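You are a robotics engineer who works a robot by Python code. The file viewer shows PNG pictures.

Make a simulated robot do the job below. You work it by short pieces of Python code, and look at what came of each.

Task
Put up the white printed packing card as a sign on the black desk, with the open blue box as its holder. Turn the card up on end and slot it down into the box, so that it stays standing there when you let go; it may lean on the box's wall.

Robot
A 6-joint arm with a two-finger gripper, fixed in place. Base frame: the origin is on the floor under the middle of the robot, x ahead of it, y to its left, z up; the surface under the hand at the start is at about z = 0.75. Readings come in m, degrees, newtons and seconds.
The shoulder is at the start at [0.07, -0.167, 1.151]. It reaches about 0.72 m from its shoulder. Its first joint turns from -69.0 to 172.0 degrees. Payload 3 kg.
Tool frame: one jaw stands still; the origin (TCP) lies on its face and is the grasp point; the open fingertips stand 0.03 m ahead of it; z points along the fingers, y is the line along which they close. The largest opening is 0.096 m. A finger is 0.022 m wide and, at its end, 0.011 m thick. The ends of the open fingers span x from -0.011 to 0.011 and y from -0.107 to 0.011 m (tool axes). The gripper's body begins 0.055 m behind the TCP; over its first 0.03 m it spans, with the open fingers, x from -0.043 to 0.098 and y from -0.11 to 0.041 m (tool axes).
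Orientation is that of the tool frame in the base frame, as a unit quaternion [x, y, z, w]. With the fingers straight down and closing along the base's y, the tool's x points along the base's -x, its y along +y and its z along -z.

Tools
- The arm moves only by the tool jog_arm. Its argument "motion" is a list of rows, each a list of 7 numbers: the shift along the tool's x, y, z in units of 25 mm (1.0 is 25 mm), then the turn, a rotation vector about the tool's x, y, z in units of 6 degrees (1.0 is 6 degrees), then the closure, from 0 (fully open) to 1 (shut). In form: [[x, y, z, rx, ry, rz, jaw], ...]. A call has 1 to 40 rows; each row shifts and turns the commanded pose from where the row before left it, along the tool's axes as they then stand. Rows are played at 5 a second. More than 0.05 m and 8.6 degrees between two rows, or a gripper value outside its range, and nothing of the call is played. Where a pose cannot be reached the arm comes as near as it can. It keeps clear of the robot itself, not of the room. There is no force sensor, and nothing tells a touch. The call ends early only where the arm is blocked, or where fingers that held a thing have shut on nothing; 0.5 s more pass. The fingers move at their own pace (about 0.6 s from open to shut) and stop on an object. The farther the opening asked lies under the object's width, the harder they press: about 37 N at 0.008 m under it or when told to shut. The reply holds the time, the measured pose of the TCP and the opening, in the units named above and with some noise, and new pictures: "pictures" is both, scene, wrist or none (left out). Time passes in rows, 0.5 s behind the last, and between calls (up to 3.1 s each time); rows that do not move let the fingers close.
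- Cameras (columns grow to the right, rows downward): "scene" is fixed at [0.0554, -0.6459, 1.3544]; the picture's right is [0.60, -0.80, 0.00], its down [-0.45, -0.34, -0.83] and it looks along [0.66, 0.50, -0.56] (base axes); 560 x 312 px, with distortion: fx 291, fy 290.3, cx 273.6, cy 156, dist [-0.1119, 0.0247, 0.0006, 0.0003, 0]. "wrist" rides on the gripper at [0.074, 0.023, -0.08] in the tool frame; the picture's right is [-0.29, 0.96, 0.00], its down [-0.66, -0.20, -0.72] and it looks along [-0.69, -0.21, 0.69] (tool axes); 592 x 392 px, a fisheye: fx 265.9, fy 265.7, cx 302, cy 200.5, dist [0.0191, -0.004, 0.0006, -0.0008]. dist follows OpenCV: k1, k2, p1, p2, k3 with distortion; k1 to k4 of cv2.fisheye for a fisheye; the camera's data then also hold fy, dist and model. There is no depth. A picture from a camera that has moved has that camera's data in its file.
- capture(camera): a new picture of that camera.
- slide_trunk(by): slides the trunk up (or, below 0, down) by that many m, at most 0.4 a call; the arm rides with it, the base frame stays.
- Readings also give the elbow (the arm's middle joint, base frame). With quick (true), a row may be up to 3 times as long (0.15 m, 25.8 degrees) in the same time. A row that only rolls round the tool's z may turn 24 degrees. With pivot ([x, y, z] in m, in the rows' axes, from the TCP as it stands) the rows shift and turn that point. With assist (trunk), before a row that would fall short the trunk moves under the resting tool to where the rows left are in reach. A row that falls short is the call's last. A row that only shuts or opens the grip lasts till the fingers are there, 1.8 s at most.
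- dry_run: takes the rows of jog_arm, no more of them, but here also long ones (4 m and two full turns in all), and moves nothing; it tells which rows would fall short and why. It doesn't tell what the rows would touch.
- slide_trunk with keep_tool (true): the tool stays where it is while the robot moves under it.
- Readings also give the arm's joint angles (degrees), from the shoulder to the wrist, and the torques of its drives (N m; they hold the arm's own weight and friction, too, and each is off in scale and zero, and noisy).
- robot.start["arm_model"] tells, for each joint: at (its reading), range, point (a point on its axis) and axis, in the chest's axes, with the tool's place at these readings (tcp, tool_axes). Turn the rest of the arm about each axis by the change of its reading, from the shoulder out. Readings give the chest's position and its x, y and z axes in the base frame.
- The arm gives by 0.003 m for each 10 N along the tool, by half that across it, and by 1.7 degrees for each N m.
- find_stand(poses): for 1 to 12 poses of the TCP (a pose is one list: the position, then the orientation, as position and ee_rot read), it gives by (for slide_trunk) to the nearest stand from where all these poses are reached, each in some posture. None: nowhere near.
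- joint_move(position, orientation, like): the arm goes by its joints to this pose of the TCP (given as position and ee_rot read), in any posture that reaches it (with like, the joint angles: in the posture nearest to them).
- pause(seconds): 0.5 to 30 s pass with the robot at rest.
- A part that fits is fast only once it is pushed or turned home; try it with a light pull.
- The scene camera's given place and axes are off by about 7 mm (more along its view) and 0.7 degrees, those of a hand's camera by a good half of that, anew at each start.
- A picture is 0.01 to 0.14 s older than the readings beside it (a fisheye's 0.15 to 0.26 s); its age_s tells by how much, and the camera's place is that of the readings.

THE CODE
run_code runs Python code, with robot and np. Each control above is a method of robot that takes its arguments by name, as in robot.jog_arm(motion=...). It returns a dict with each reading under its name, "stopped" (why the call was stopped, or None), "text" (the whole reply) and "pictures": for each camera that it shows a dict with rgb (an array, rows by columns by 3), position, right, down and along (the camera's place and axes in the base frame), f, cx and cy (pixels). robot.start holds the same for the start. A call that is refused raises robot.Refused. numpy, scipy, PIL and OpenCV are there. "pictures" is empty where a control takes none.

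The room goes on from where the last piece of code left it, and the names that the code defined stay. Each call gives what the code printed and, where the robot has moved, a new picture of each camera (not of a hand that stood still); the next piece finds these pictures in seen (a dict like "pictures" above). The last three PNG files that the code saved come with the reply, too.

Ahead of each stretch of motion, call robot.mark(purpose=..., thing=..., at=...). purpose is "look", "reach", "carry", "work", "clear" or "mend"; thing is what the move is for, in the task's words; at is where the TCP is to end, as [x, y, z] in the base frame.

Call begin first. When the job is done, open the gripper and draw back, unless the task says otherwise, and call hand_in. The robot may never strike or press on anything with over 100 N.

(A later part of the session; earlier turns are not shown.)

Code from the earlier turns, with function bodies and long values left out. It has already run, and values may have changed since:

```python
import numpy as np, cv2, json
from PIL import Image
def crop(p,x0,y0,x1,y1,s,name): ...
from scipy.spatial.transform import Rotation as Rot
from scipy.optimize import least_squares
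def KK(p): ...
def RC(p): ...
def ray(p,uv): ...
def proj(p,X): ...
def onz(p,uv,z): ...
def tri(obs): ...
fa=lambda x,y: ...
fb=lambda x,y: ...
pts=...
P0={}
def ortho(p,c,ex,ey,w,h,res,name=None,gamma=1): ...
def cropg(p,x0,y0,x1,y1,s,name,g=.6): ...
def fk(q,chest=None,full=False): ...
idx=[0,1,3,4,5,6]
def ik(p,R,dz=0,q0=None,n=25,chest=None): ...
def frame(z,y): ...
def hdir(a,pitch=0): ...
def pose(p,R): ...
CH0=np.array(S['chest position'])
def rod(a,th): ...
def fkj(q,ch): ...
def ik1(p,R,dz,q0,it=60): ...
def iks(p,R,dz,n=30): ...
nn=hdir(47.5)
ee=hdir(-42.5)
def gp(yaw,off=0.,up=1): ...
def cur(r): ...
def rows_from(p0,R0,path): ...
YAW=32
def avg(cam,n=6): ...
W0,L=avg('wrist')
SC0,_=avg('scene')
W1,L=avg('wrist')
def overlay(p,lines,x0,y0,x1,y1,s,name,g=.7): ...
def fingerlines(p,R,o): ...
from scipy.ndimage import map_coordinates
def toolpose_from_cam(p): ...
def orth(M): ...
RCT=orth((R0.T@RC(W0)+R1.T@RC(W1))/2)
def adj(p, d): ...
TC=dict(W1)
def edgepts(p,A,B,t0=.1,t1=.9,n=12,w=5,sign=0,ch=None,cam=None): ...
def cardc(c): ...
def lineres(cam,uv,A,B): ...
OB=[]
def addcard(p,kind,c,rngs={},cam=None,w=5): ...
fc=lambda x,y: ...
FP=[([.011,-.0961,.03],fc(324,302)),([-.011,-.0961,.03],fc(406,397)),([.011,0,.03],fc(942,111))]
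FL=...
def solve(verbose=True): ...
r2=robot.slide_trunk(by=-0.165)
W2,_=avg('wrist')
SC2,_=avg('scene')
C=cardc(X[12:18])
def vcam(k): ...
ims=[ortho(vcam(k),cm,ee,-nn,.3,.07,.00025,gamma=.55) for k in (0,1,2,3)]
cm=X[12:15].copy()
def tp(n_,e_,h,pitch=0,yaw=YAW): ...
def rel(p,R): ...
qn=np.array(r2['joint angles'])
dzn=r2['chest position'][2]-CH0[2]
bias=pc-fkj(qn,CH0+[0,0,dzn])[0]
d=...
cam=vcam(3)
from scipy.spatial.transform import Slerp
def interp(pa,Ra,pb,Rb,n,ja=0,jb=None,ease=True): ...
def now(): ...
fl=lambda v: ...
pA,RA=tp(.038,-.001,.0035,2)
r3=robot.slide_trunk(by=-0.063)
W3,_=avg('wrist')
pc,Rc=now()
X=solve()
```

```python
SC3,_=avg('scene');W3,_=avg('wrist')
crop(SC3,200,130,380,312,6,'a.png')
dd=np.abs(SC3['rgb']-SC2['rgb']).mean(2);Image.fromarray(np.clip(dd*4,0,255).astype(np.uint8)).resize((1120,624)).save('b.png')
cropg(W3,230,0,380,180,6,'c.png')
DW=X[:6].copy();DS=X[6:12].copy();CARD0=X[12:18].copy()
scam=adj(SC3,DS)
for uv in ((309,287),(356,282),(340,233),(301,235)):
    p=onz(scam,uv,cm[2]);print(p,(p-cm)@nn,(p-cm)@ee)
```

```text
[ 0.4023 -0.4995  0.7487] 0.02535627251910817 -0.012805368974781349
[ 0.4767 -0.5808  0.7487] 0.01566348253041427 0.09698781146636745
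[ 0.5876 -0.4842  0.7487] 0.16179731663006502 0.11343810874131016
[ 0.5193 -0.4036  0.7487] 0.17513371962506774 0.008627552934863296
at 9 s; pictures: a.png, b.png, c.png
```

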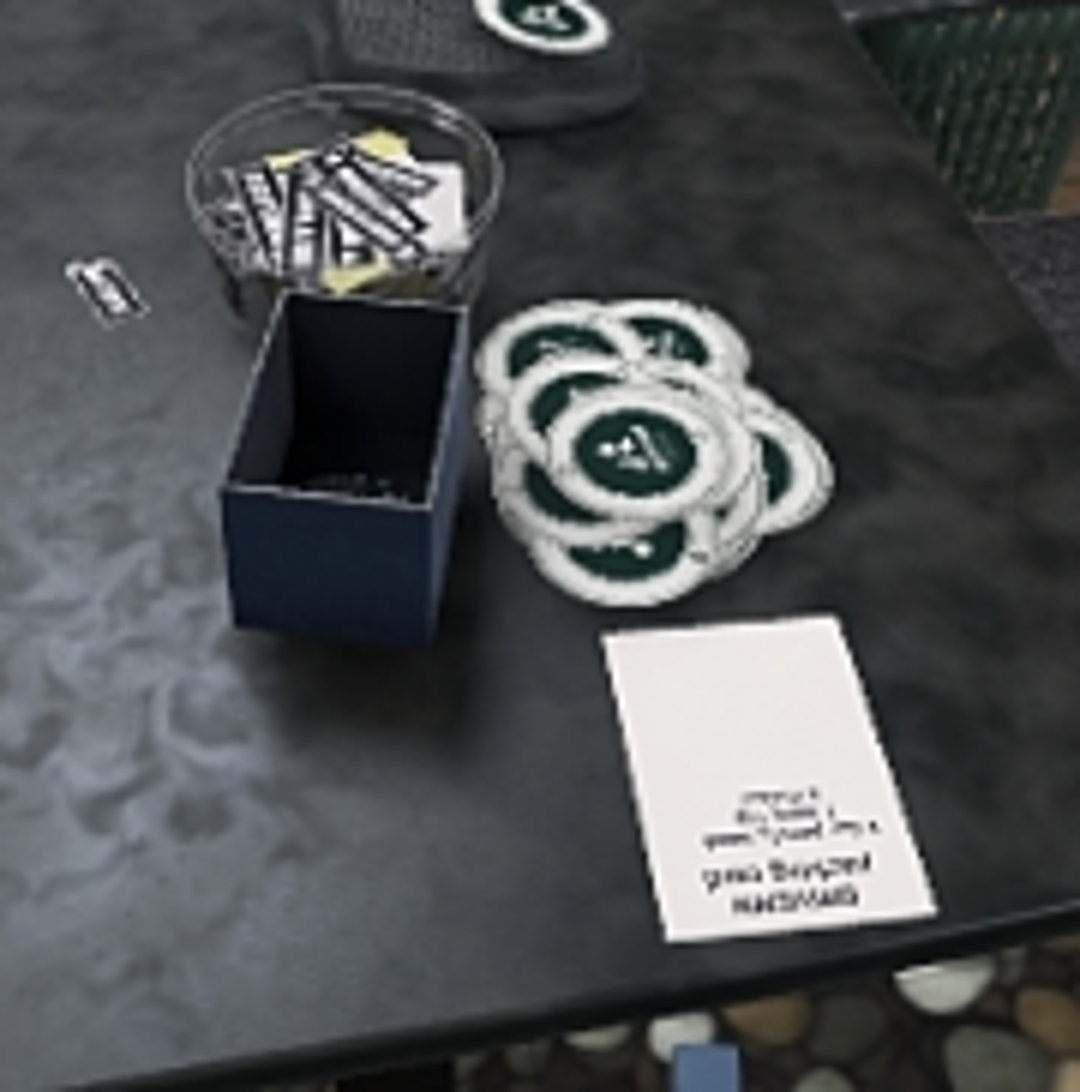

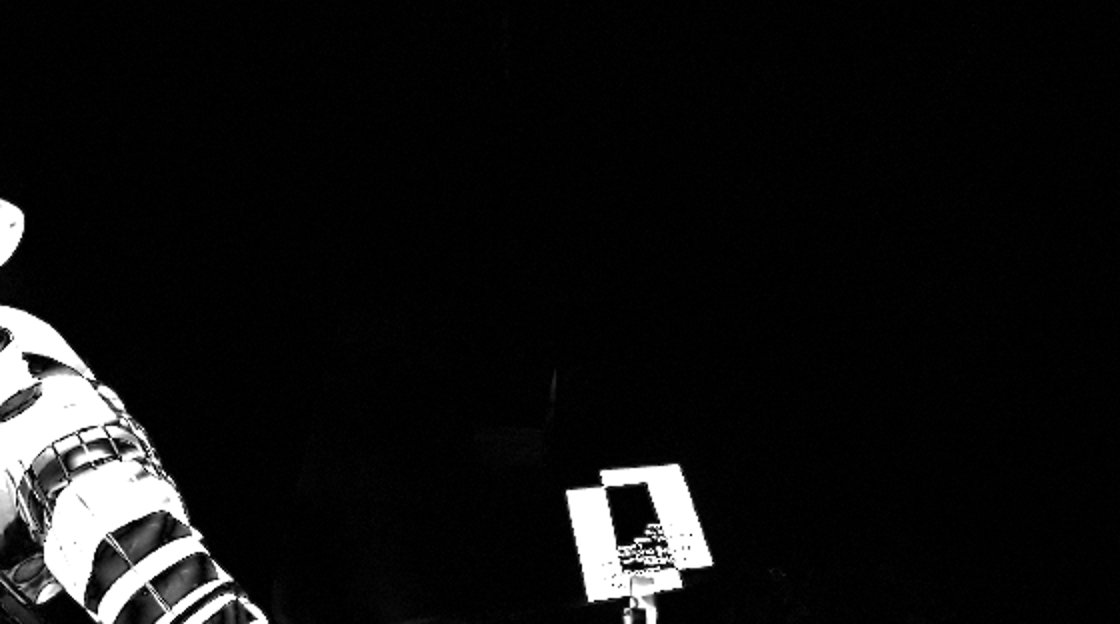

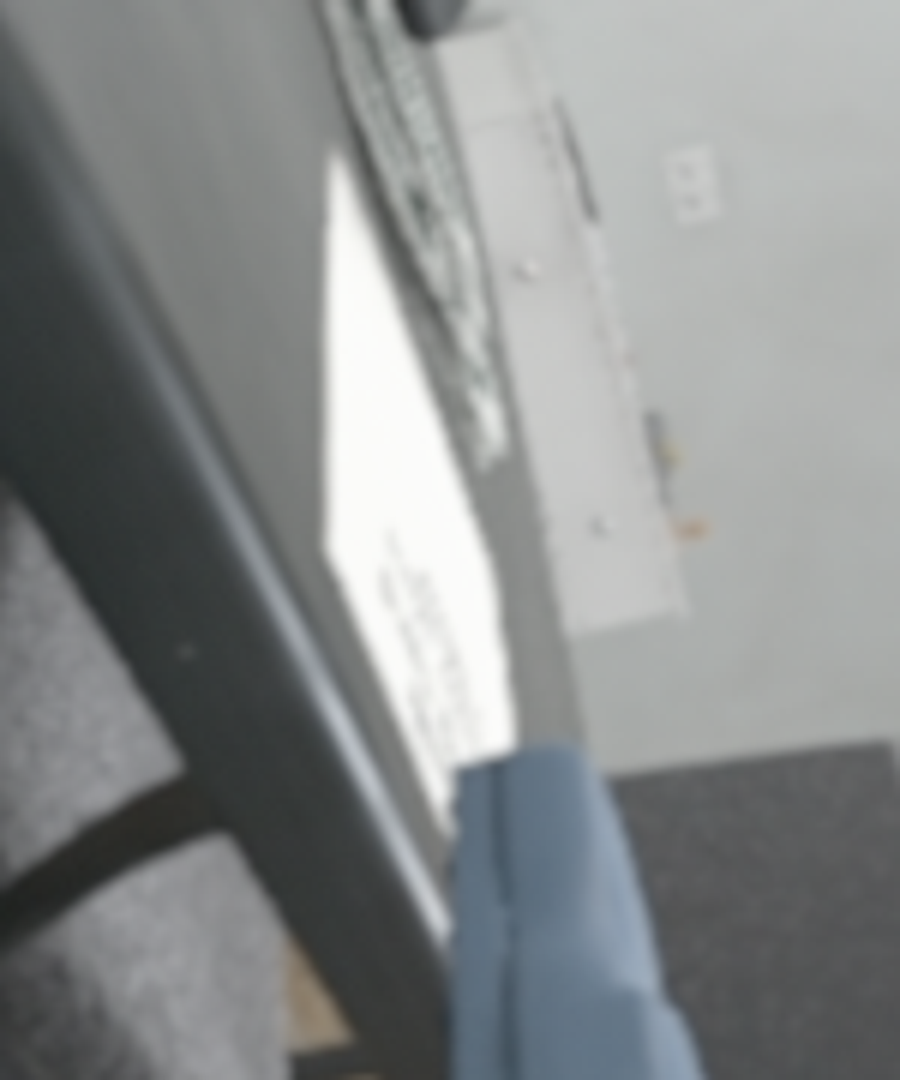

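```python
def fitcard(views,cinit,zprior=.001):
    c=np.array(cinit,float)
    for it in range(2):
        C=cardc(c);ob=[]
        for p,kind,rngs in views:
            cam=adj(p,DW if kind=='w' else DS)
            for i in range(4):
                rg=rngs.get(i,(.1,.9))
                if rg: ob.append((cam,i,edgepts(p,C[i],C[(i+1)%4],*rg,cam=cam,w=3.5)))
        def f(x):
            C=cardc(np.r_[x,CARD0[4:]]);return np.concatenate([(lineres(cam,uv,C[i],C[(i+1)%4])-.25)/.5 for cam,i,uv in ob]+[[(x[2]-CARD0[2])/zprior]])
        r=least_squares(f,c[:4],x_scale=.001,loss='soft_l1');c[:4]=r.x
    print('card n,e,h',np.array([(c[:3]-cm)@nn,(c[:3]-cm)@ee,c[2]-cm[2]]),'yaw',np.degrees(c[3]).round(2),'res',(r.fun[:-1].reshape(-1,12).mean(1)*.5).round(2))
    return c
c1=fitcard([(SC3,'s',{})],[0.4395,-0.540,cm[2],np.radians(40.5),*CARD0[4:]],1e-5)
c1=fitcard([(SC3,'s',{}),(W3,'w',{0:(.1,.5),1:None,2:(.1,.5),3:(.35,.9)})],c1)
YAW=30
def tp(n_,e_,h,pitch=0,yaw=30):
    R=frame(hdir(yaw,pitch),[0,0,1]);return cm+nn*n_+ee*e_+[0,0,h]-0.03*R[:,2],R
t=c1[:3]+0.037*hdir(np.degrees(c1[3]))-cm;nA,eA=t@nn,t@ee-.001;print(nA,eA)
pc,Rc=now();qn=np.array(r3['joint angles']);dzn=r3['chest position'][2]-CH0[2];bias=pc-fkj(qn,CH0+[0,0,dzn])[0]
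WP=[(nA,eA,.0035,2.5),(nA,eA,-.0012,2.5),(.016,.019,-.0012,2.5),(-.001,.010,.001,0)]
for a in WP:
    p,R=tp(*a);q,e=ik1(p-bias,R,dzn,qn,200);print(q.round(0),e)
print(robot.dry_run(motion=rows_from(pc,Rc,[(*tp(*a),0) for a in WP]))['text'])
```

```text
card n,e,h [0.0216 0.044  0.    ] yaw 41.95 res [ 0.06 -0.05  0.07 -0.05]
card n,e,h [ 0.0228  0.0445 -0.0018] yaw 41.94 res [ 0.13  0.06  0.14 -0.04  0.17  0.09  0.11]
0.05962552211888377 0.04712849924736705
[ 30.  57.   0.  15. -42.  89. 161.] 3.783545523141475e-05
[ 34.  56.   0.  10. -45.  91. 159.] 2.5302320077514717e-05
[  6.  63.   0.  28. -20.  87. 159.] 5.070625613239233e-05
[  5.  63.   0.  25. -17.  91. 158.] 4.520855118017319e-05
every row is in reach
at 9 s; pictures: scene, wrist
```

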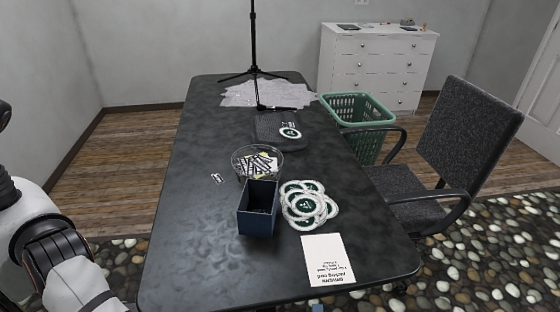

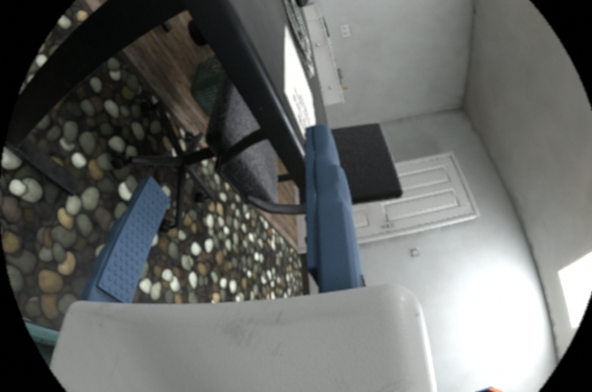

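```python
OB2=[(p,k,E,0) for p,k,E in OB]
CS=[CARD0.copy(),c1.copy()]
def add2(p,kind,ci,rngs={}):
    C=cardc(CS[ci]);cam=adj(p,DW if kind=='w' else DS)
    OB2.append((p,kind,[(i,edgepts(p,C[i],C[(i+1)%4],*rngs.get(i,(.1,.9)),cam=cam,w=3.5)) for i in range(4) if rngs.get(i,1)],ci))
add2(SC3,'s',1);add2(W3,'w',1,{0:(.1,.5),1:None,2:(.3,.6),3:(.45,.9)})
def solve2():
    global DW,DS
    nv=len(OB2);nc=len(CS)
    def cards(x): return [np.r_[x[17+3*j:19+3*j],x[12],x[19+3*j],x[13:15]] for j in range(nc)]
    def f(x):
        dw,ds,bias=x[:6],x[6:12],x[15:17];res=[dw[:3]/.003,dw[3:]/.006,ds[:3]/.007,ds[3:]/.012,bias/.4,[(x[13]-.105)/.001,(x[14]-.148)/.001]]
        Cs=[cardc(c) for c in cards(x)]
        for k,(p,kind,E,ci) in enumerate(OB2):
            dv=x[17+3*nc+6*k:][:6];res+=[dv[:3]/.0004,dv[3:]/.001];C=Cs[ci]
            cam=adj(adj(p,dv),dw) if kind=='w' else adj(p,ds)
            for i,uv in E: res.append((lineres(cam,uv,C[i],C[(i+1)%4])-bias[int(kind=='s')])/.5)
        cam=adj(TC,dw)
        for X_,uv in FP: res.append((proj(cam,X_)[0]-uv)/.5)
        for A,B,uv in FL: res.append(lineres(cam,uv,np.array(A),np.array(B))/.5)
        return np.concatenate(res)
    x0=np.r_[DW,DS,CS[0][2],CS[0][4:],.2,.2,np.concatenate([[c[0],c[1],c[3]] for c in CS]),np.zeros(6*nv)]
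    xs=np.ones(len(x0))*.002;xs[15:17]=1
    r=least_squares(f,x0,x_scale=xs,loss='soft_l1');x=r.x;DW=x[:6];DS=x[6:12];CS[:]=cards(x)
    print('wrist',RCT@DW[:3],np.degrees(DW[3:]),'bias',x[15:17],'fing',r.fun[-12:]*.5);print(np.array(CS));print(x[17+3*nc:].reshape(-1,6)*1000)
solve2()
cm=CS[0][:3].copy();c1=CS[1]
t=c1[:3]+0.034*hdir(np.degrees(c1[3]))-cm;nA,eA=t@nn,t@ee-.002;print(nA,eA,rel(pc,Rc))
for YAW in (28,27,26):
  WP=[(nA,eA,.003,1.5,YAW),(nA,eA,-.0012,1.5,YAW),(.016,.026,-.0012,1.5,YAW),(-.001,.018,.001,0,YAW)]
  for a in WP:
    p,R=tp(*a);q,e=ik1(p-bias,R,dzn,qn,200);print(YAW,q.round(0),round(e,4))
```

```text
wrist [-0.0018 -0.0049  0.0007] [-0.0804 -0.033  -0.1272] bias [0.338 0.139] fing [-0.1463 -0.5093 -0.4747  0.0855 -0.663  -0.91    0.2049 -0.1915 -0.5762 -0.4744  0.1452 -0.5738]
[[ 0.395  -0.5268  0.748   0.7842  0.1054  0.1482]
 [ 0.4417 -0.5405  0.748   0.7324  0.1054  0.1482]]
[[-0.     -0.      0.      0.      0.      0.    ]
 [ 0.0854  0.2767  0.153  -1.7995  0.2521  0.1544]
 [-0.1708  0.0383 -0.0707 -0.1103 -0.4877 -0.1548]
 [-0.3979  0.0811 -0.2353  0.3298 -0.3608  0.188 ]
 [-0.      0.      0.     -0.      0.      0.    ]
 [ 0.6002 -0.021   0.0031  0.0777  0.7882  0.3137]]
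0.05526468426737621 0.045010082944761894 [-0.0289 -0.0139  0.0131]
28 [ 17.  59.   0.  27. -30.  81. 162.] 0.0001
28 [ 19.  58.   0.  25. -31.  82. 161.] 0.0001
28 [  6.  62.   0.  28. -19.  85. 159.] 0.0001
28 [  5.  63.   0.  25. -17.  88. 158.] 0.0
27 [ 12.  60.   0.  32. -25.  78. 162.] 0.0
27 [ 13.  59.   0.  30. -26.  78. 161.] 0.0
27 [ -0.  64.   0.  34. -13.  80. 158.] 0.0
27 [ -3.  64.   0.  32.  -9.  84. 157.] 0.0
26 [  7.  61.   0.  36. -21.  74. 161.] 0.0
26 [  9.  60.   0.  35. -22.  75. 161.] 0.0
26 [ -6.  65.   0.  39.  -7.  77. 157.] 0.0
26 [-10.  66.   0.  38.  -2.  80. 155.] 0.0
at 9 s; pictures: none, as the robot has not moved
```

```python
YAW=26.5
pA,RA=tp(nA,eA,.003,1.5,YAW)
robot.mark(purpose='reach',thing='white printed packing card',at=fl(pA))
rows=rows_from(pc,Rc,interp(pc,Rc,pA,RA,8))
d=robot.dry_run(motion=rows);print(d['text'])
if 'fall short' not in d['text']:
    r4=robot.jog_arm(motion=rows);print(r4['text']);pc,Rc=now();print(rel(pc,Rc),Rc)
    W4,_=avg('wrist');SC4,_=avg('scene');C=cardc(CS[1])
    overlay(adj(W4,DW),[(C+[C[0]],(0,255,0))],200,0,400,260,4,'a.png',.7)
```

```text
every row is in reach
time_s: 11.9
position: [0.4378, -0.5259, 0.7531]
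ee_rot: [0.378, 0.607, 0.594, 0.368]
opening: 0.0961
joint angles: [6.6, 60.7, 0.0, 37.2, -19.9, 73.9, 161.1]
joint torques: [5.67, 12.66, -0.25, 2.65, 0.95, 0.28, 0.03]
elbow: [0.1123, -0.3946, 0.7989]
joints allow a turn about the tool's z of: [10.0, -330.0]
trunk travel left (down, up): [-0.501, 0.439]
chest position: [-0.0008, -0.0029, 0.9238]
chest axes: [[1.0, 0.0, 0.0001], [0.0, 1.0, 0.0031], [-0.0001, -0.0031, 1.0]]
[0.0574 0.0423 0.0041] [[-0.4447  0.0207  0.8954]
 [ 0.8957  0.0078  0.4446]
 [ 0.0022  0.9998 -0.022 ]]
at 12 s; pictures: scene, wrist, a.png
```

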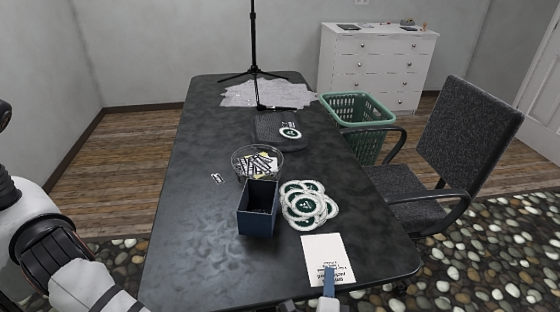

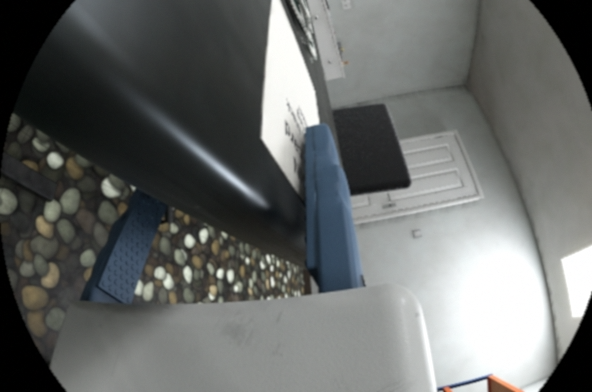

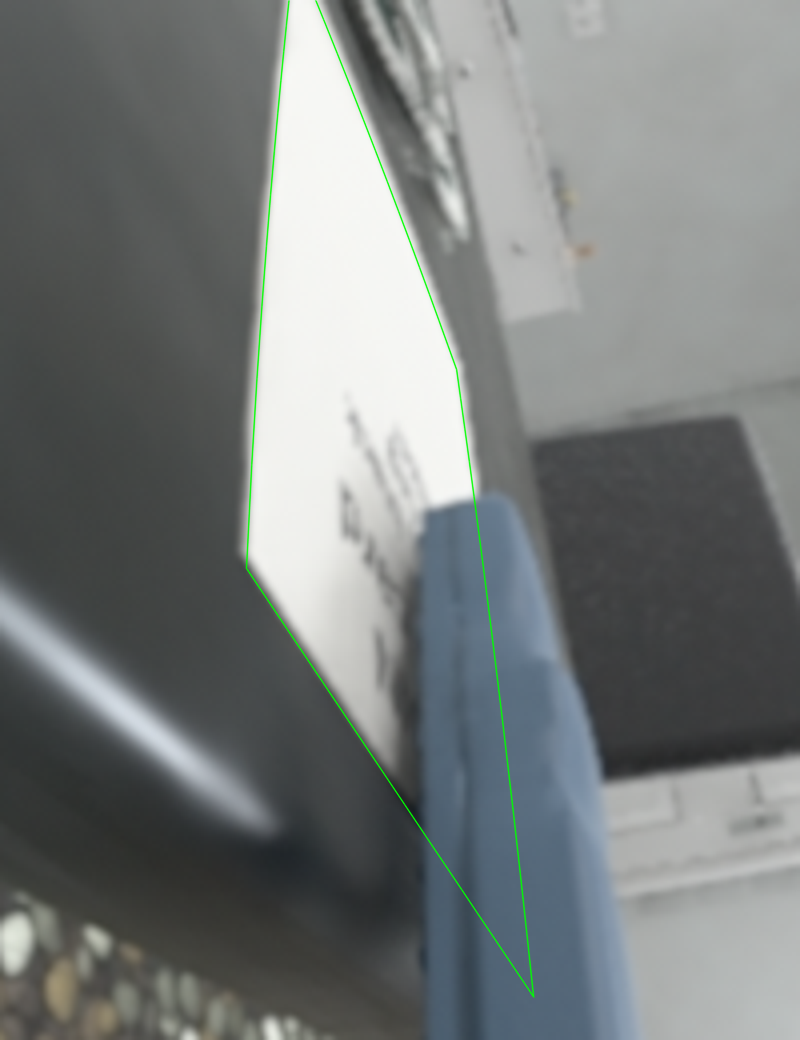

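```python
add2(W4,'w',1,{0:(.03,.22),1:None,2:(.1,.75),3:(.3,.93)});solve2()
cm=CS[0][:3].copy();pc,Rc=now();n0,e0,h0=rel(pc,Rc);print(n0,e0,h0)
dirn=np.array([.016-n0,.025-e0]);Ld=np.linalg.norm(dirn);dv=(nn*dirn[0]+ee*dirn[1])/Ld;print(Ld,dv)
dn=np.array([0,0,-(h0+.0012)])
path=[(pc+dn*.55,Rc,0),(pc+dn*.9,Rc,0),(pc+dn+dv*.001,Rc,0),(pc+dn+dv*.005,Rc,0),(pc+dn+dv*.010,Rc,0)]
robot.mark(purpose='work',thing='white printed packing card',at=fl(pc+dn+dv*Ld))
r5=robot.jog_arm(motion=rows_from(pc,Rc,path));print(r5['text']);pc,Rc=now();print(rel(pc,Rc),Rc)
W5,_=avg('wrist');SC5,_=avg('scene');C=cardc(CS[1]);C2=[c+dv*.009 for c in C]
overlay(adj(W5,DW),[(C+[C[0]],(0,255,0)),(C2+[C2[0]],(255,0,0))],200,0,400,260,4,'a.png',.7)
overlay(adj(SC5,DS),[(C+[C[0]],(0,255,0)),(C2+[C2[0]],(255,0,0))],270,212,390,312,8,'b.png',.7)
```

```text
wrist [-0.002  -0.0048  0.0006] [-0.0076 -0.0846 -0.1336] bias [0.3458 0.0101] fing [-0.086  -0.495  -0.4193  0.1284 -0.632  -0.9471  0.2008 -0.1377 -0.4464 -0.3462  0.1354 -0.5102]
[[ 0.3945 -0.5266  0.7483  0.7855  0.1051  0.148 ]
 [ 0.4409 -0.54    0.7483  0.7349  0.1051  0.148 ]]
[[-0.      0.     -0.     -0.     -0.      0.    ]
 [ 0.1718  0.2678  0.1826 -1.8655  0.5986  0.2132]
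 [-0.1867  0.0261 -0.1401 -0.0679 -0.6025 -0.1129]
 [-0.2868  0.0075 -0.4543  0.529  -0.2061  0.2664]
 [ 0.     -0.     -0.      0.      0.     -0.    ]
 [ 0.6306 -0.2738 -0.1207  0.5185  1.2909  0.3166]
 [-0.0045  0.5607  0.4151 -0.606  -0.5278 -0.2317]]
0.057570533416791664 0.04280630158516197 0.0037372818923963047
0.04522359588420998 [-0.9113 -0.4117  0.    ]
time_s: 13.2
position: [0.4308, -0.5297, 0.7516]
ee_rot: [0.376, 0.605, 0.596, 0.371]
opening: 0.0961
joint angles: [5.9, 60.8, 0.0, 35.7, -18.7, 75.6, 160.0]
joint torques: [3.57, 11.73, -0.08, 1.48, 0.23, 0.05, 0.05]
elbow: [0.1127, -0.3969, 0.799]
joints allow a turn about the tool's z of: [10.0, -330.0]
trunk travel left (down, up): [-0.501, 0.439]
chest position: [0.0009, -0.0013, 0.9242]
chest axes: [[1.0, 0.0001, 0.0003], [-0.0001, 1.0, 0.0025], [-0.0003, -0.0025, 1.0]]
[0.05   0.0403 0.0012] [[-0.4433  0.0149  0.8963]
 [ 0.8964  0.0044  0.4433]
 [ 0.0026  0.9999 -0.0153]]
at 13 s; pictures: scene, wrist, a.png, b.png
```

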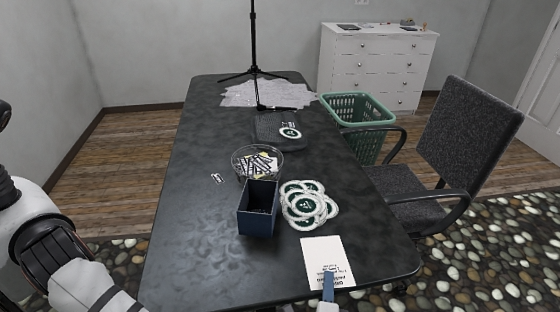

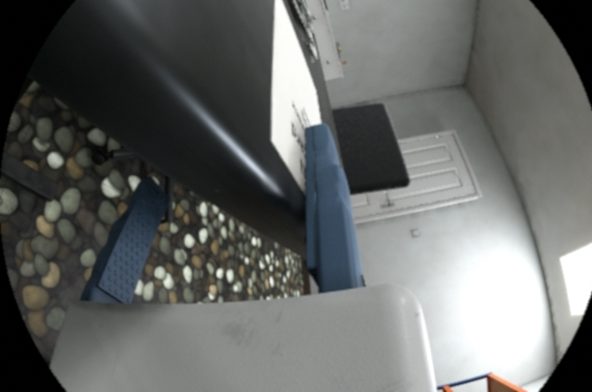

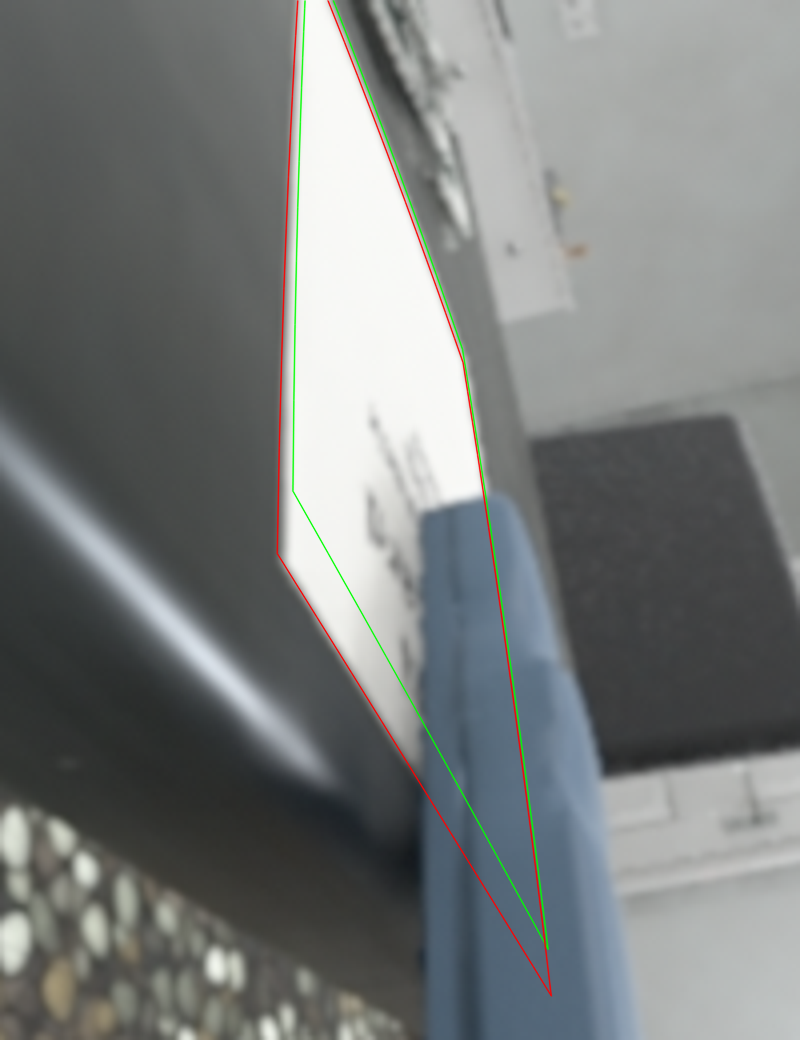

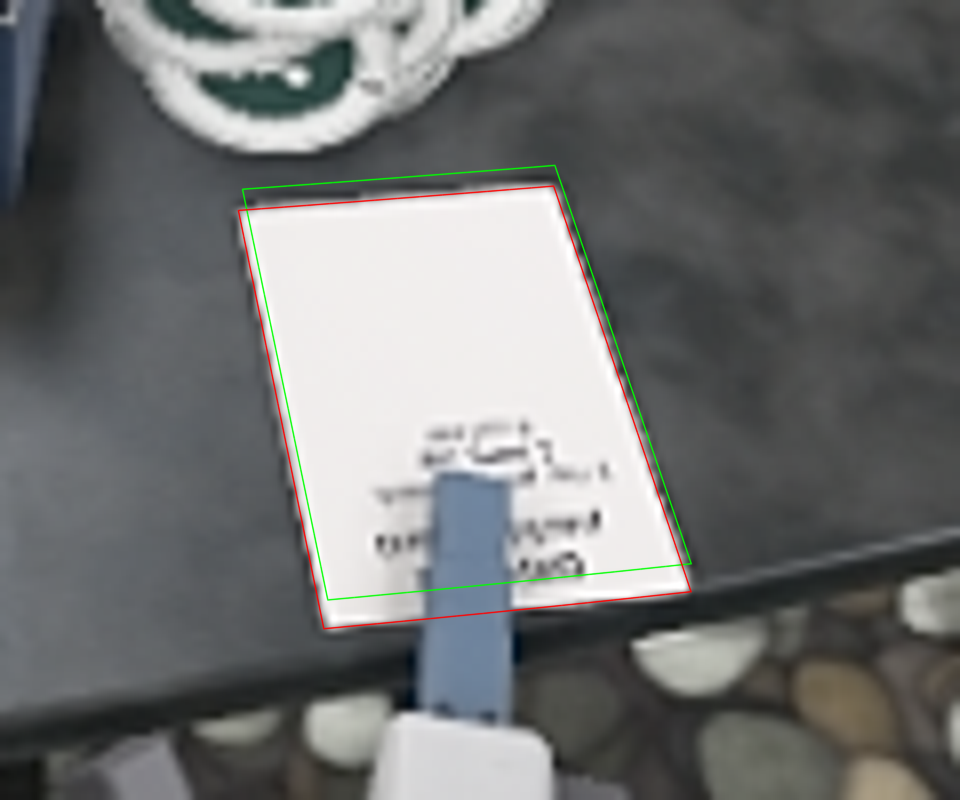

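```python
a0=tp(.0484,.0389,-.0012,1.4,YAW);a1=tp(.0145,.0245,-.0009,1.4,YAW);a2=tp(.013,.024,.0024,1.2,YAW);a3=tp(-.0025,.018,.0022,0,YAW)
path=interp(*a0,*a1,7,0,.3)+interp(*a1,*a2,2,.3,.4,False)+interp(*a2,*a3,4,.4,.5)
rows=rows_from(*a0,path);d=robot.dry_run(motion=rows);print(d['text'])
robot.mark(purpose='work',thing='white printed packing card',at=fl(a3[0]))
if 'fall short' not in d['text']:
    r6=robot.jog_arm(motion=rows);print(r6['text']);pc,Rc=now();print(rel(pc,Rc),Rc)
    W6,_=avg('wrist');SC6,_=avg('scene')
    c2=CS[1].copy();c2[:3]+=dv*.045
    c2=fitcard([(SC6,'s',{0:(.05,.3)})],c2,1e-5);C=cardc(c2)
    edge=[cm+nn*.005+ee*e_+[0,0,-.005] for e_ in (-.1,.15)]
    overlay(adj(W6,DW),[(C+[C[0]],(0,255,0)),(edge,(0,255,255))]+fingerlines(pc,Rc,r6['opening']),150,0,400,260,4,'a.png',.7)
    overlay(adj(SC6,DS),[(C+[C[0]],(0,255,0)),(edge,(0,255,255))]+fingerlines(pc,Rc,r6['opening'])[:2],270,212,390,312,8,'b.png',.7)
```

```text
every row is in reach
time_s: 16.5
position: [0.3797, -0.5543, 0.7522]
ee_rot: [0.374, 0.602, 0.6, 0.371]
opening: 0.047
joint angles: [-5.9, 65.2, 0.0, 34.3, -6.3, 82.0, 156.0]
joint torques: [4.42, 12.53, -0.01, 1.18, 0.85, 0.43, 0.09]
elbow: [0.086, -0.4015, 0.8119]
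joints allow a turn about the tool's z of: [10.0, -320.0]
trunk travel left (down, up): [-0.501, 0.439]
chest position: [-0.0007, -0.0037, 0.9242]
chest axes: [[1.0, 0.0, 0.0001], [0.0, 1.0, 0.0032], [-0.0001, -0.0032, 1.0]]
[-0.0016  0.0172  0.0015] [[-0.4452  0.0046  0.8954]
 [ 0.8954 -0.0006  0.4452]
 [ 0.0026  1.     -0.0039]]
card n,e,h [-0.0223  0.025   0.0004] yaw 42.4 res [-0.42 -0.32 -0.27 -0.28]
at 17 s; pictures: scene, wrist, a.png, b.png
```

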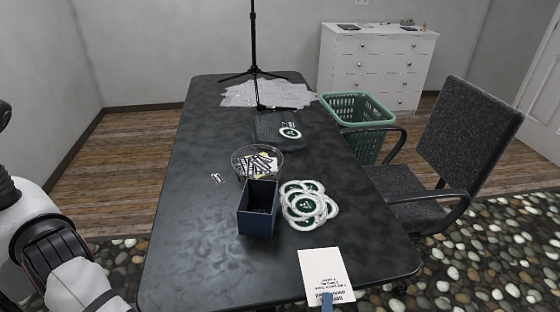

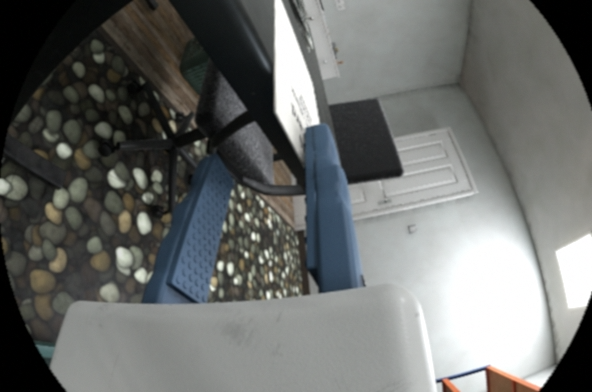

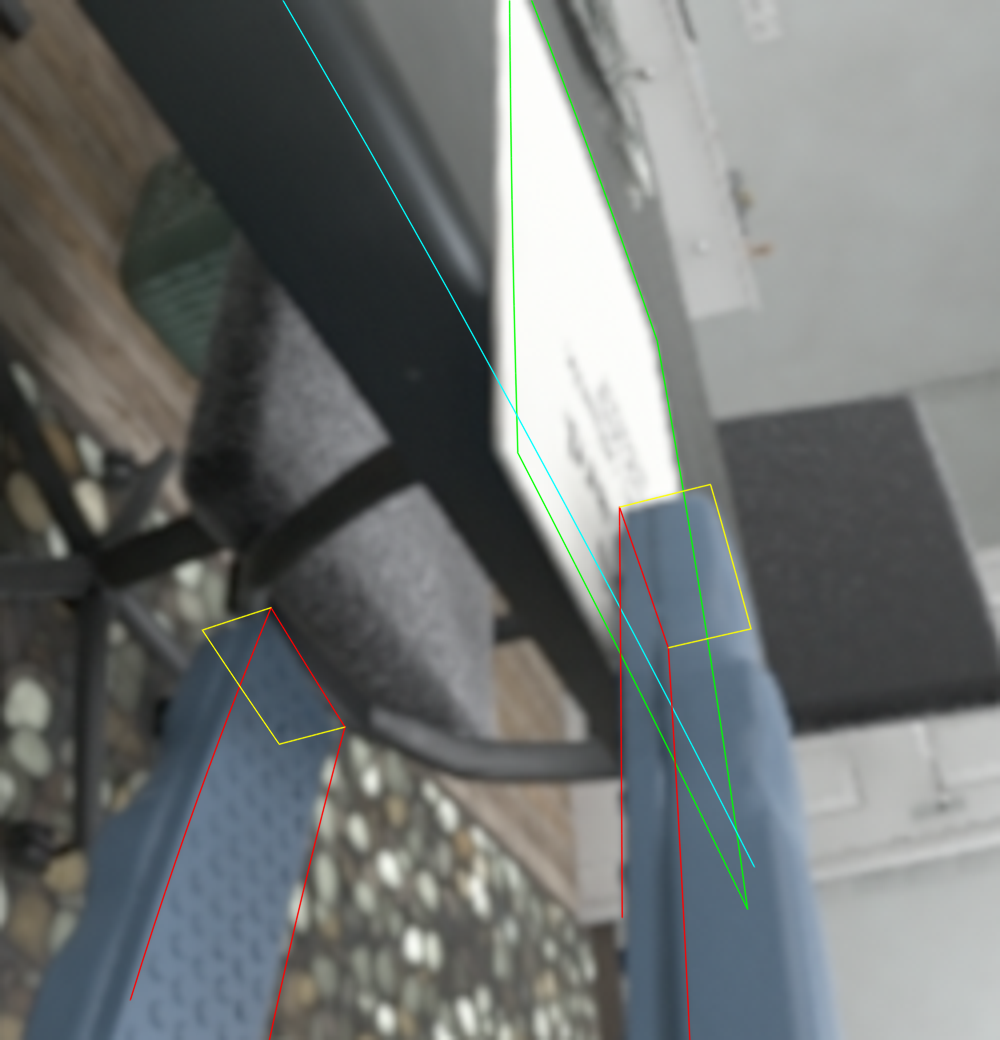

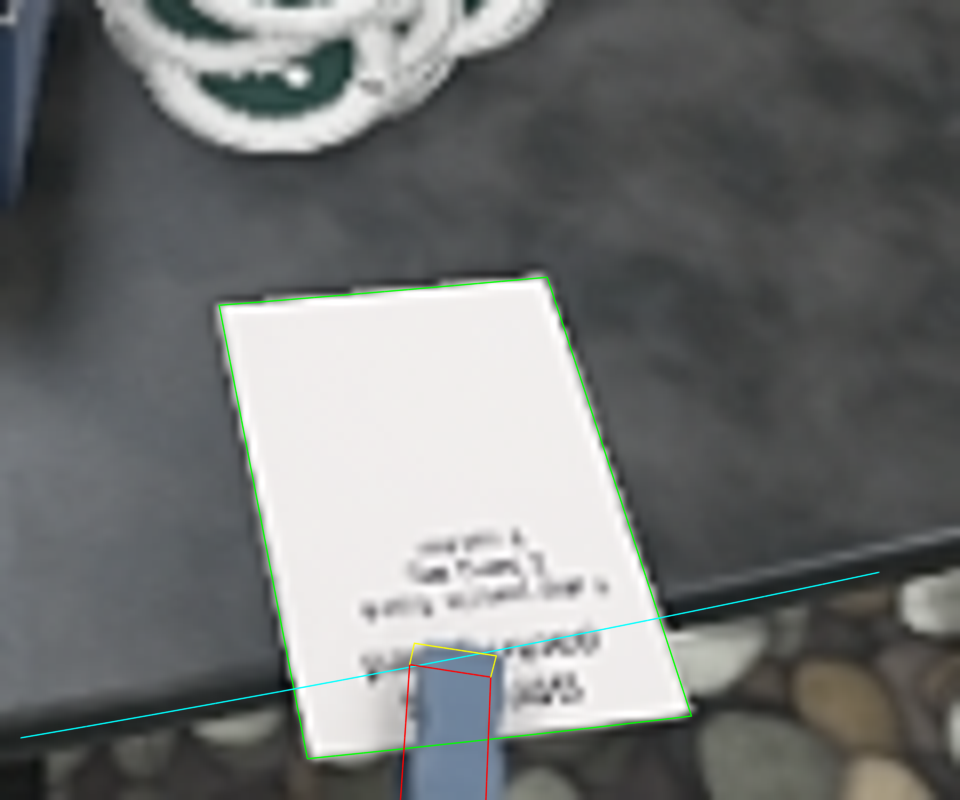

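```python
def sil(p,uvs):
    cam=adj(p,DW);o=cam['position']-cm;out=[]
    for uv in uvs:
        d=ray(cam,np.array(uv,float));out.append([round(1000*float((o+d*((h-o[2])/d[2]))@nn),1) for h in (-.016,-.02,-.024)])
    return out
for nm,p in (('W3',W3),('W4',W4),('W5',W5),('W6',W6)):
    cam=adj(p,DW);ec=(cam['position']-cm)@ee
    A=cm+nn*.005+[0,0,-.02]+ee*(ec+(.025 if nm in('W4','W5') else .04));B=A+ee*.015
    uv=edgepts(p,A,B,0,1,5,w=12,cam=cam);print(nm,uv.round(0).tolist(),sil(p,uv))
```

```text
W3 [[194.0, 42.0], [200.0, 46.0], [210.0, 48.0], [214.0, 53.0], [217.0, 59.0]] [[-15.1, -6.6, 1.9], [-12.6, -3.9, 4.8], [-3.9, 5.5, 14.9], [-3.7, 5.8, 15.2], [-4.3, 5.1, 14.4]]
W4 [[107.0, 179.0], [116.0, 196.0], [128.0, 205.0], [149.0, 195.0], [161.0, 201.0]] [[3.2, 5.3, 7.4], [1.1, 2.9, 4.8], [0.5, 2.3, 4.1], [4.5, 6.7, 8.9], [4.5, 6.7, 8.9]]
W5 [[117.0, 152.0], [130.0, 161.0], [146.0, 164.0], [154.0, 176.0], [169.0, 178.0]] [[-0.3, 2.4, 5.1], [-0.4, 2.2, 4.9], [1.0, 3.8, 6.7], [-0.4, 2.3, 5.0], [1.3, 4.2, 7.1]]
W6 [[201.0, 45.0], [206.0, 53.0], [211.0, 60.0], [205.0, 75.0], [221.0, 73.0]] [[-1.7, 6.7, 15.1], [-1.8, 6.6, 14.9], [-1.8, 6.6, 15.0], [-11.3, -4.0, 3.3], [-1.4, 7.0, 15.4]]
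at 17 s; pictures: none, as the robot has not moved
```

```python
robot.mark(purpose='reach',thing='white printed packing card',at=fl(pc))
r7=robot.jog_arm(motion=[[0,0,0,0,0,0,1]]);print(r7['text']);pc,Rc=now();print(rel(pc,Rc))
W7,_=avg('wrist');SC7,_=avg('scene')
overlay(adj(W7,DW),[(C+[C[0]],(0,255,0))],150,0,400,260,4,'a.png',.7)
# box, from the calibrated start views
cams={'s':adj(SC0,DS),'w':adj(W0,DW),'w1':adj(W1,DW)}
fd=lambda x,y:np.array([x/4-.5,y/4-.5])
ex={'boxNR':fd(582,68),'boxFR':fd(748,28),'boxNRb':fd(395,211)}
for k,(a,b) in pts.items():
    if k.startswith('box'):
        ob=[(cams['s'],fa(*a)),(cams['w'],fb(*b))]+([(cams['w1'],ex[k])] if k in ex else [])
        P0[k],e=tri(ob);print(k,P0[k],e)
cropg(W0,330,38,440,148,9,'b.png',.45);cropg(SC0,225,168,295,245,12,'c.png',.45)
```

```text
time_s: 17.5
position: [0.38, -0.5541, 0.7521]
ee_rot: [0.374, 0.602, 0.6, 0.371]
opening: 0.0009
joint angles: [-5.6, 65.1, 0.0, 34.2, -6.4, 82.1, 156.1]
joint torques: [3.74, 13.02, -0.12, 1.4, 0.9, 0.42, 0.06]
elbow: [0.0866, -0.4058, 0.8077]
joints allow a turn about the tool's z of: [10.0, -320.0]
trunk travel left (down, up): [-0.501, 0.439]
chest position: [-0.0007, -0.0038, 0.9242]
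chest axes: [[1.0, 0.0, 0.0001], [0.0, 1.0, 0.0032], [-0.0001, -0.0032, 1.0]]
[-0.0012  0.0174  0.0015]
boxNL [ 0.4213 -0.2714  0.8335] [0.38, 0.57]
boxNR [ 0.4632 -0.3462  0.8356] [0.35, 0.8, 0.4]
boxFR [ 0.5731 -0.2828  0.8338] [0.87, 1.43, 0.49]
boxFL [ 0.5272 -0.2119  0.8392] [0.46, 0.71]
boxNLb [ 0.4227 -0.2703  0.7455] [0.32, 0.43]
boxNRb [ 0.4657 -0.3451  0.7478] [0.62, 1.48, 0.98]
at 18 s; pictures: scene, wrist, a.png, b.png, c.png
```

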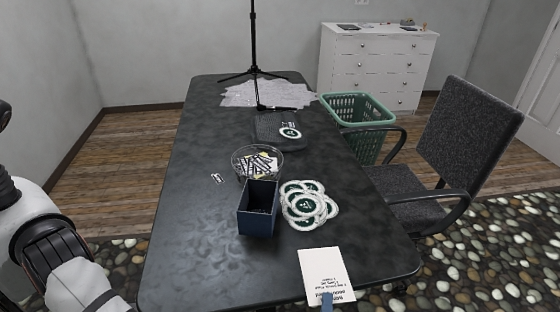

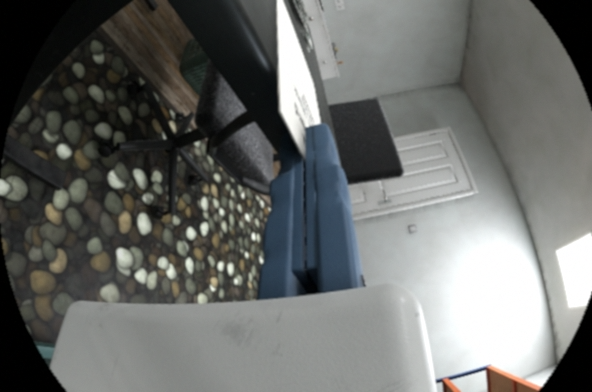

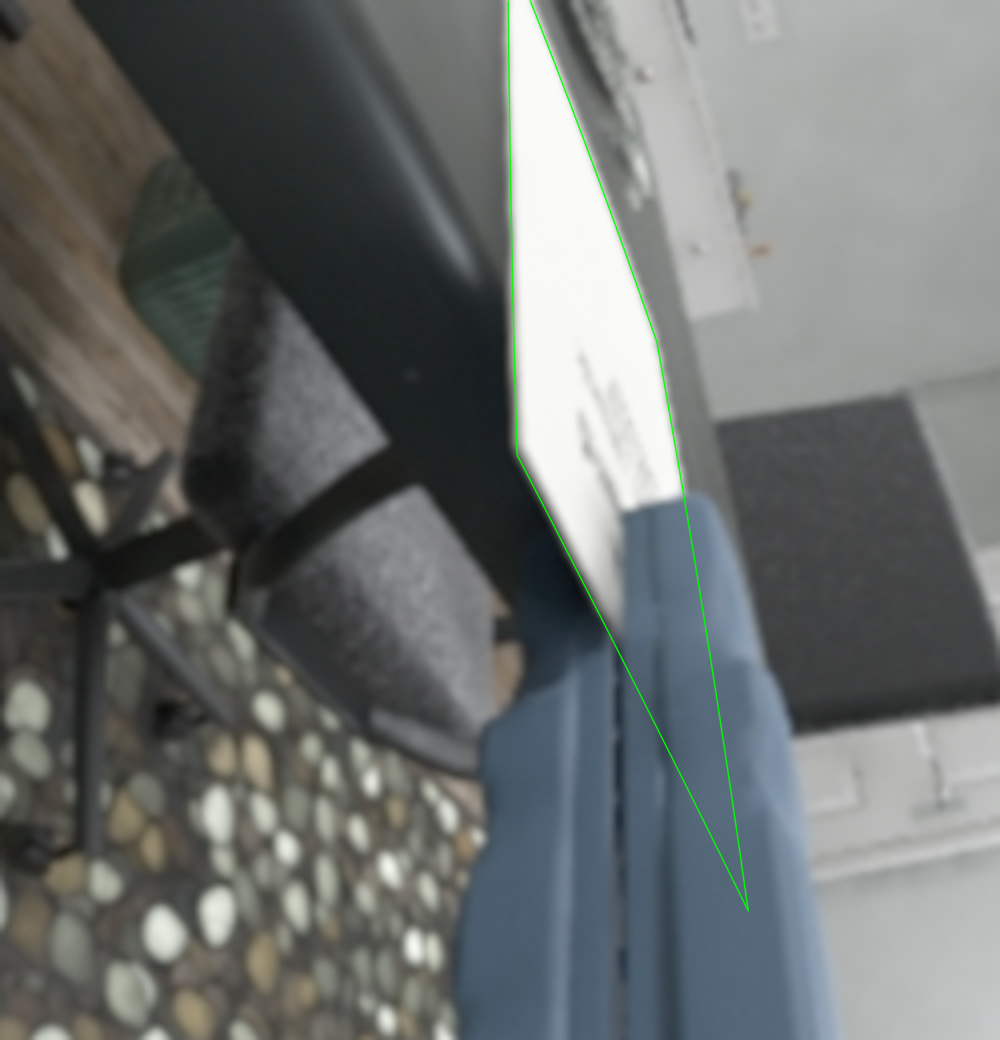

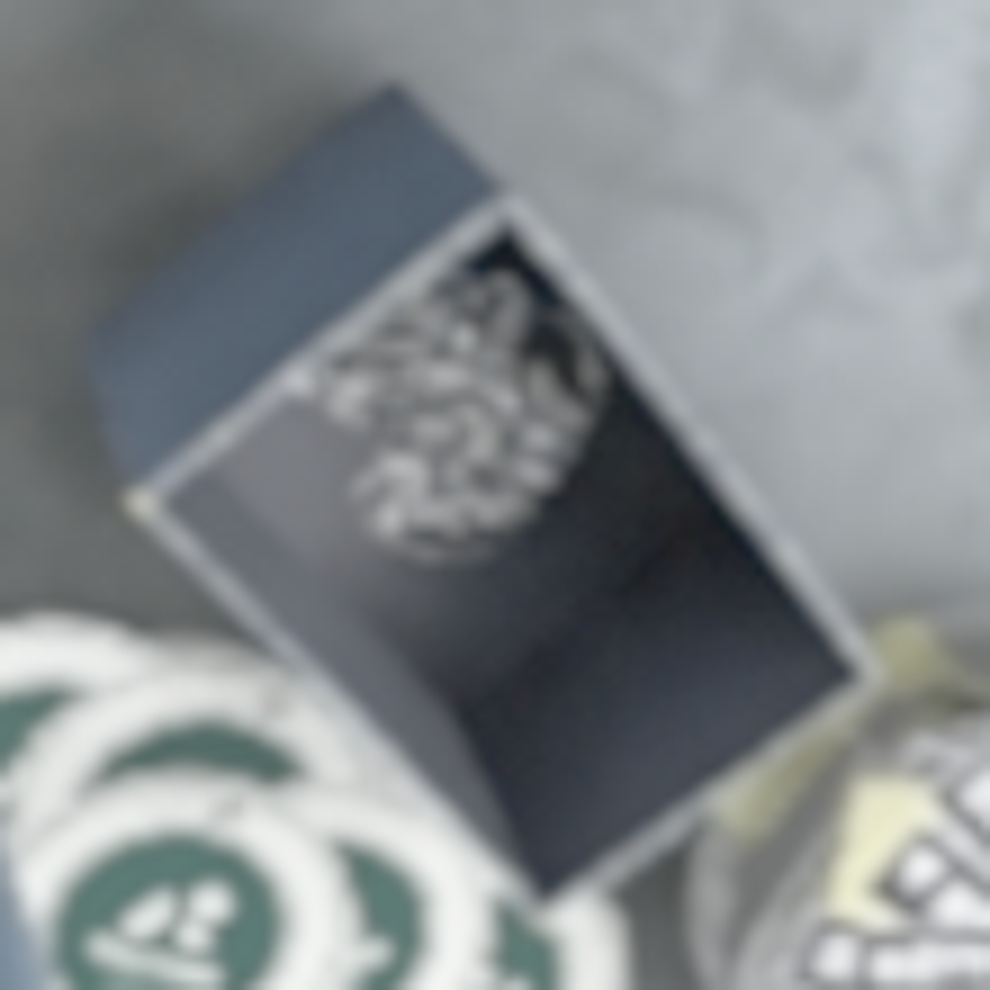

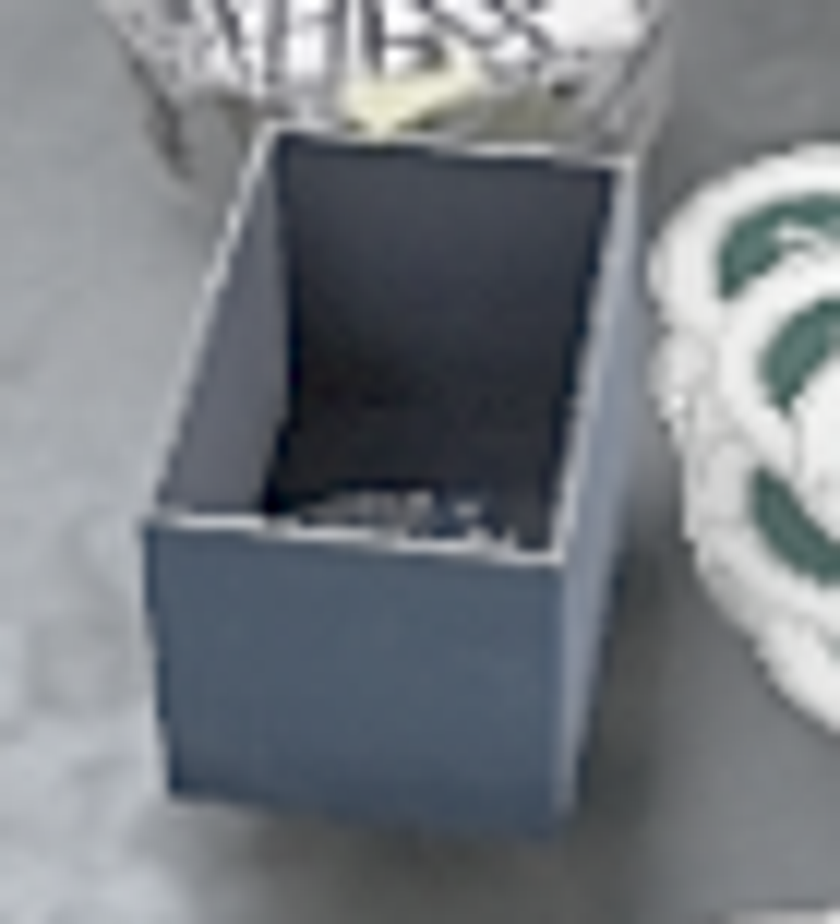

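```python
# box rim fit
def boxc(b,z=None):
    a=hdir(np.degrees(b[3]));l=np.array([-a[1],a[0],0]);m=np.array([b[0],b[1],b[2] if z is None else z])
    return [m-a*b[5]/2+l*b[4]/2,m-a*b[5]/2-l*b[4]/2,m+a*b[5]/2-l*b[4]/2,m+a*b[5]/2+l*b[4]/2] # NL NR FR FL
fw=lambda x,y:np.array([330+x/9-.5,38+y/9-.5]);fs=lambda x,y:np.array([225+x/12-.5,168+y/12-.5])
BO=[(cams['w'],0,fw(510,203)),(cams['w'],1,fw(143,502)),(cams['w'],2,fw(540,915)),(cams['w'],3,fw(872,680)),
    (cams['s'],0,fs(148,517)),(cams['s'],1,fs(560,557)),(cams['s'],2,fs(626,160)),(cams['s'],3,fs(270,127)),(cams['w1'],1,fd(582,66)),(cams['w1'],2,fd(748,27))]
rb=least_squares(lambda b:np.concatenate([proj(c_,boxc(b)[i])[0]-uv for c_,i,uv in BO]),[.4967,-.2777,.835,.52,.086,.126],x_scale=.001);BOX=rb.x
print(BOX,np.degrees(BOX[3]),rb.fun.round(1))
ba=hdir(np.degrees(BOX[3]));bl=np.array([-ba[1],ba[0],0])
ims=[]
for c_ in (cams['w'],cams['s']):
    row=[]
    for z in (.751,.759):
        im=ortho(c_,[BOX[0],BOX[1],z],-bl,-ba,.11,.14,.00025,gamma=.45)
        cv2.rectangle(im,(int(220-BOX[4]*2000),int(280-BOX[5]*2000)),(int(220+BOX[4]*2000),int(280+BOX[5]*2000)),(0,255,0),1);row.append(im)
    ims.append(np.hstack(row))
Image.fromarray(np.vstack(ims)).save('a.png')
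# card in the tool
CT=[Rc.T@(c_-pc)*[1,0,1] for c_ in C];print(np.array(CT))
ax_t=(CT[3]-CT[0]);ax_t/=np.linalg.norm(ax_t);Fc=frame(ax_t,[0,1,0]);bot_t=(CT[2]+CT[3])/2
def boxpose(gap,z,tilt=0,along=0):
    dwn=np.array([0,0,-1.])*np.cos(np.radians(tilt))+bl*np.sin(np.radians(tilt))
    R=frame(dwn,bl)@Fc.T;b=np.array([BOX[0],BOX[1],z])+bl*(-BOX[4]/2+.001+gap)+ba*along
    return b-R@bot_t,R
qn=np.array(r7['joint angles']);dzn=r7['chest position'][2]-CH0[2]
for lift in (.18,.21,.24):
    o=[]
    for a in ((.022,.865,0),(.016,.752,0),(.016,.752,8)):
        q,e=ik1(*boxpose(*a),dzn+lift,[-29,142,0,87,-28,53,143],200);o.append((q.round(0).tolist(),round(e,4)))
    print(lift,o)
lift=.21;qb,e=ik1(*boxpose(.022,.865),dzn+lift,[-29,142,0,87,-28,53,143],200)
for u in np.linspace(0,1,11):
    p,R,J,P=fkj(qn+(qb-qn)*u,CH0+[0,0,dzn+lift]);print(round(u,1),p,R[:,1],p+R@bot_t,min((p+R@c_)[2] for c_ in CT).round(3))
```

```text
[ 0.4964 -0.2779  0.8353  0.515   0.0848  0.1248] 29.504744634219353 [-0.3  0.6 -0.1  0.7 -0.1  0.7 -0.  -0.  -0.6 -0.1 -0.5  0.1  0.1  0.5 -0.5  0.5 -0.7 -0.1  0.3 -0.4]
[[ 0.0359 -0.     -0.0014]
 [-0.0652 -0.      0.0275]
 [-0.0245 -0.      0.1698]
 [ 0.0766 -0.      0.1409]]
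0.18 [([-28.0, 139.0, 0.0, 81.0, -27.0, 57.0, 139.0], np.float64(0.0)), ([-43.0, 136.0, 0.0, 84.0, -26.0, 40.0, 135.0], np.float64(0.0)), ([-50.0, 136.0, 0.0, 72.0, -12.0, 50.0, 123.0], np.float64(0.0))]
0.21 [([-31.0, 138.0, 0.0, 83.0, -28.0, 52.0, 139.0], np.float64(0.0)), ([-48.0, 136.0, 0.0, 84.0, -23.0, 35.0, 132.0], np.float64(0.0)), ([-55.0, 136.0, 0.0, 72.0, -8.0, 46.0, 120.0], np.float64(0.0))]
0.24 [([-34.0, 137.0, 0.0, 84.0, -29.0, 47.0, 139.0], np.float64(0.0001)), ([-53.0, 137.0, 0.0, 83.0, -19.0, 31.0, 128.0], np.float64(0.0)), ([-60.0, 137.0, 0.0, 72.0, -3.0, 43.0, 116.0], np.float64(0.0))]
0.0 [ 0.381  -0.5515  0.964 ] [0.0021 0.0012 1.    ] [ 0.5086 -0.4591  0.9636] 0.964
0.1 [ 0.397  -0.5466  0.9958] [0.0393 0.1767 0.9835] [ 0.5183 -0.4486  0.9733] 0.968
0.2 [ 0.4143 -0.5346  1.0231] [0.0626 0.349  0.9351] [ 0.5273 -0.4345  0.9782] 0.969
0.3 [ 0.4319 -0.5164  1.045 ] [0.0678 0.511  0.8569] [ 0.5348 -0.4177  0.978 ] 0.965
0.4 [ 0.4491 -0.4927  1.0607] [0.0516 0.6558 0.7532] [ 0.5404 -0.3991  0.9729] 0.958
0.5 [ 0.4649 -0.4649  1.0698] [0.0119 0.7766 0.6299] [ 0.5433 -0.3796  0.9631] 0.947
0.6 [ 0.4782 -0.434   1.072 ] [-0.0517  0.8678  0.4943] [ 0.5431 -0.3601  0.949 ] 0.934
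0.7 [ 0.4882 -0.4012  1.0678] [-0.138   0.9247  0.3548] [ 0.5395 -0.3413  0.9315] 0.918
0.8 [ 0.494  -0.3678  1.0574] [-0.2437  0.9445  0.2203] [ 0.5322 -0.3238  0.9111] 0.901
0.9 [ 0.495  -0.3348  1.0417] [-0.3641  0.9261  0.0994] [ 0.5211 -0.3081  0.8887] 0.883
1.0 [ 0.4906 -0.3035  1.0215] [-0.4925  0.8703 -0.    ] [ 0.506  -0.2948  0.865 ] 0.865
at 18 s; pictures: a.png
```

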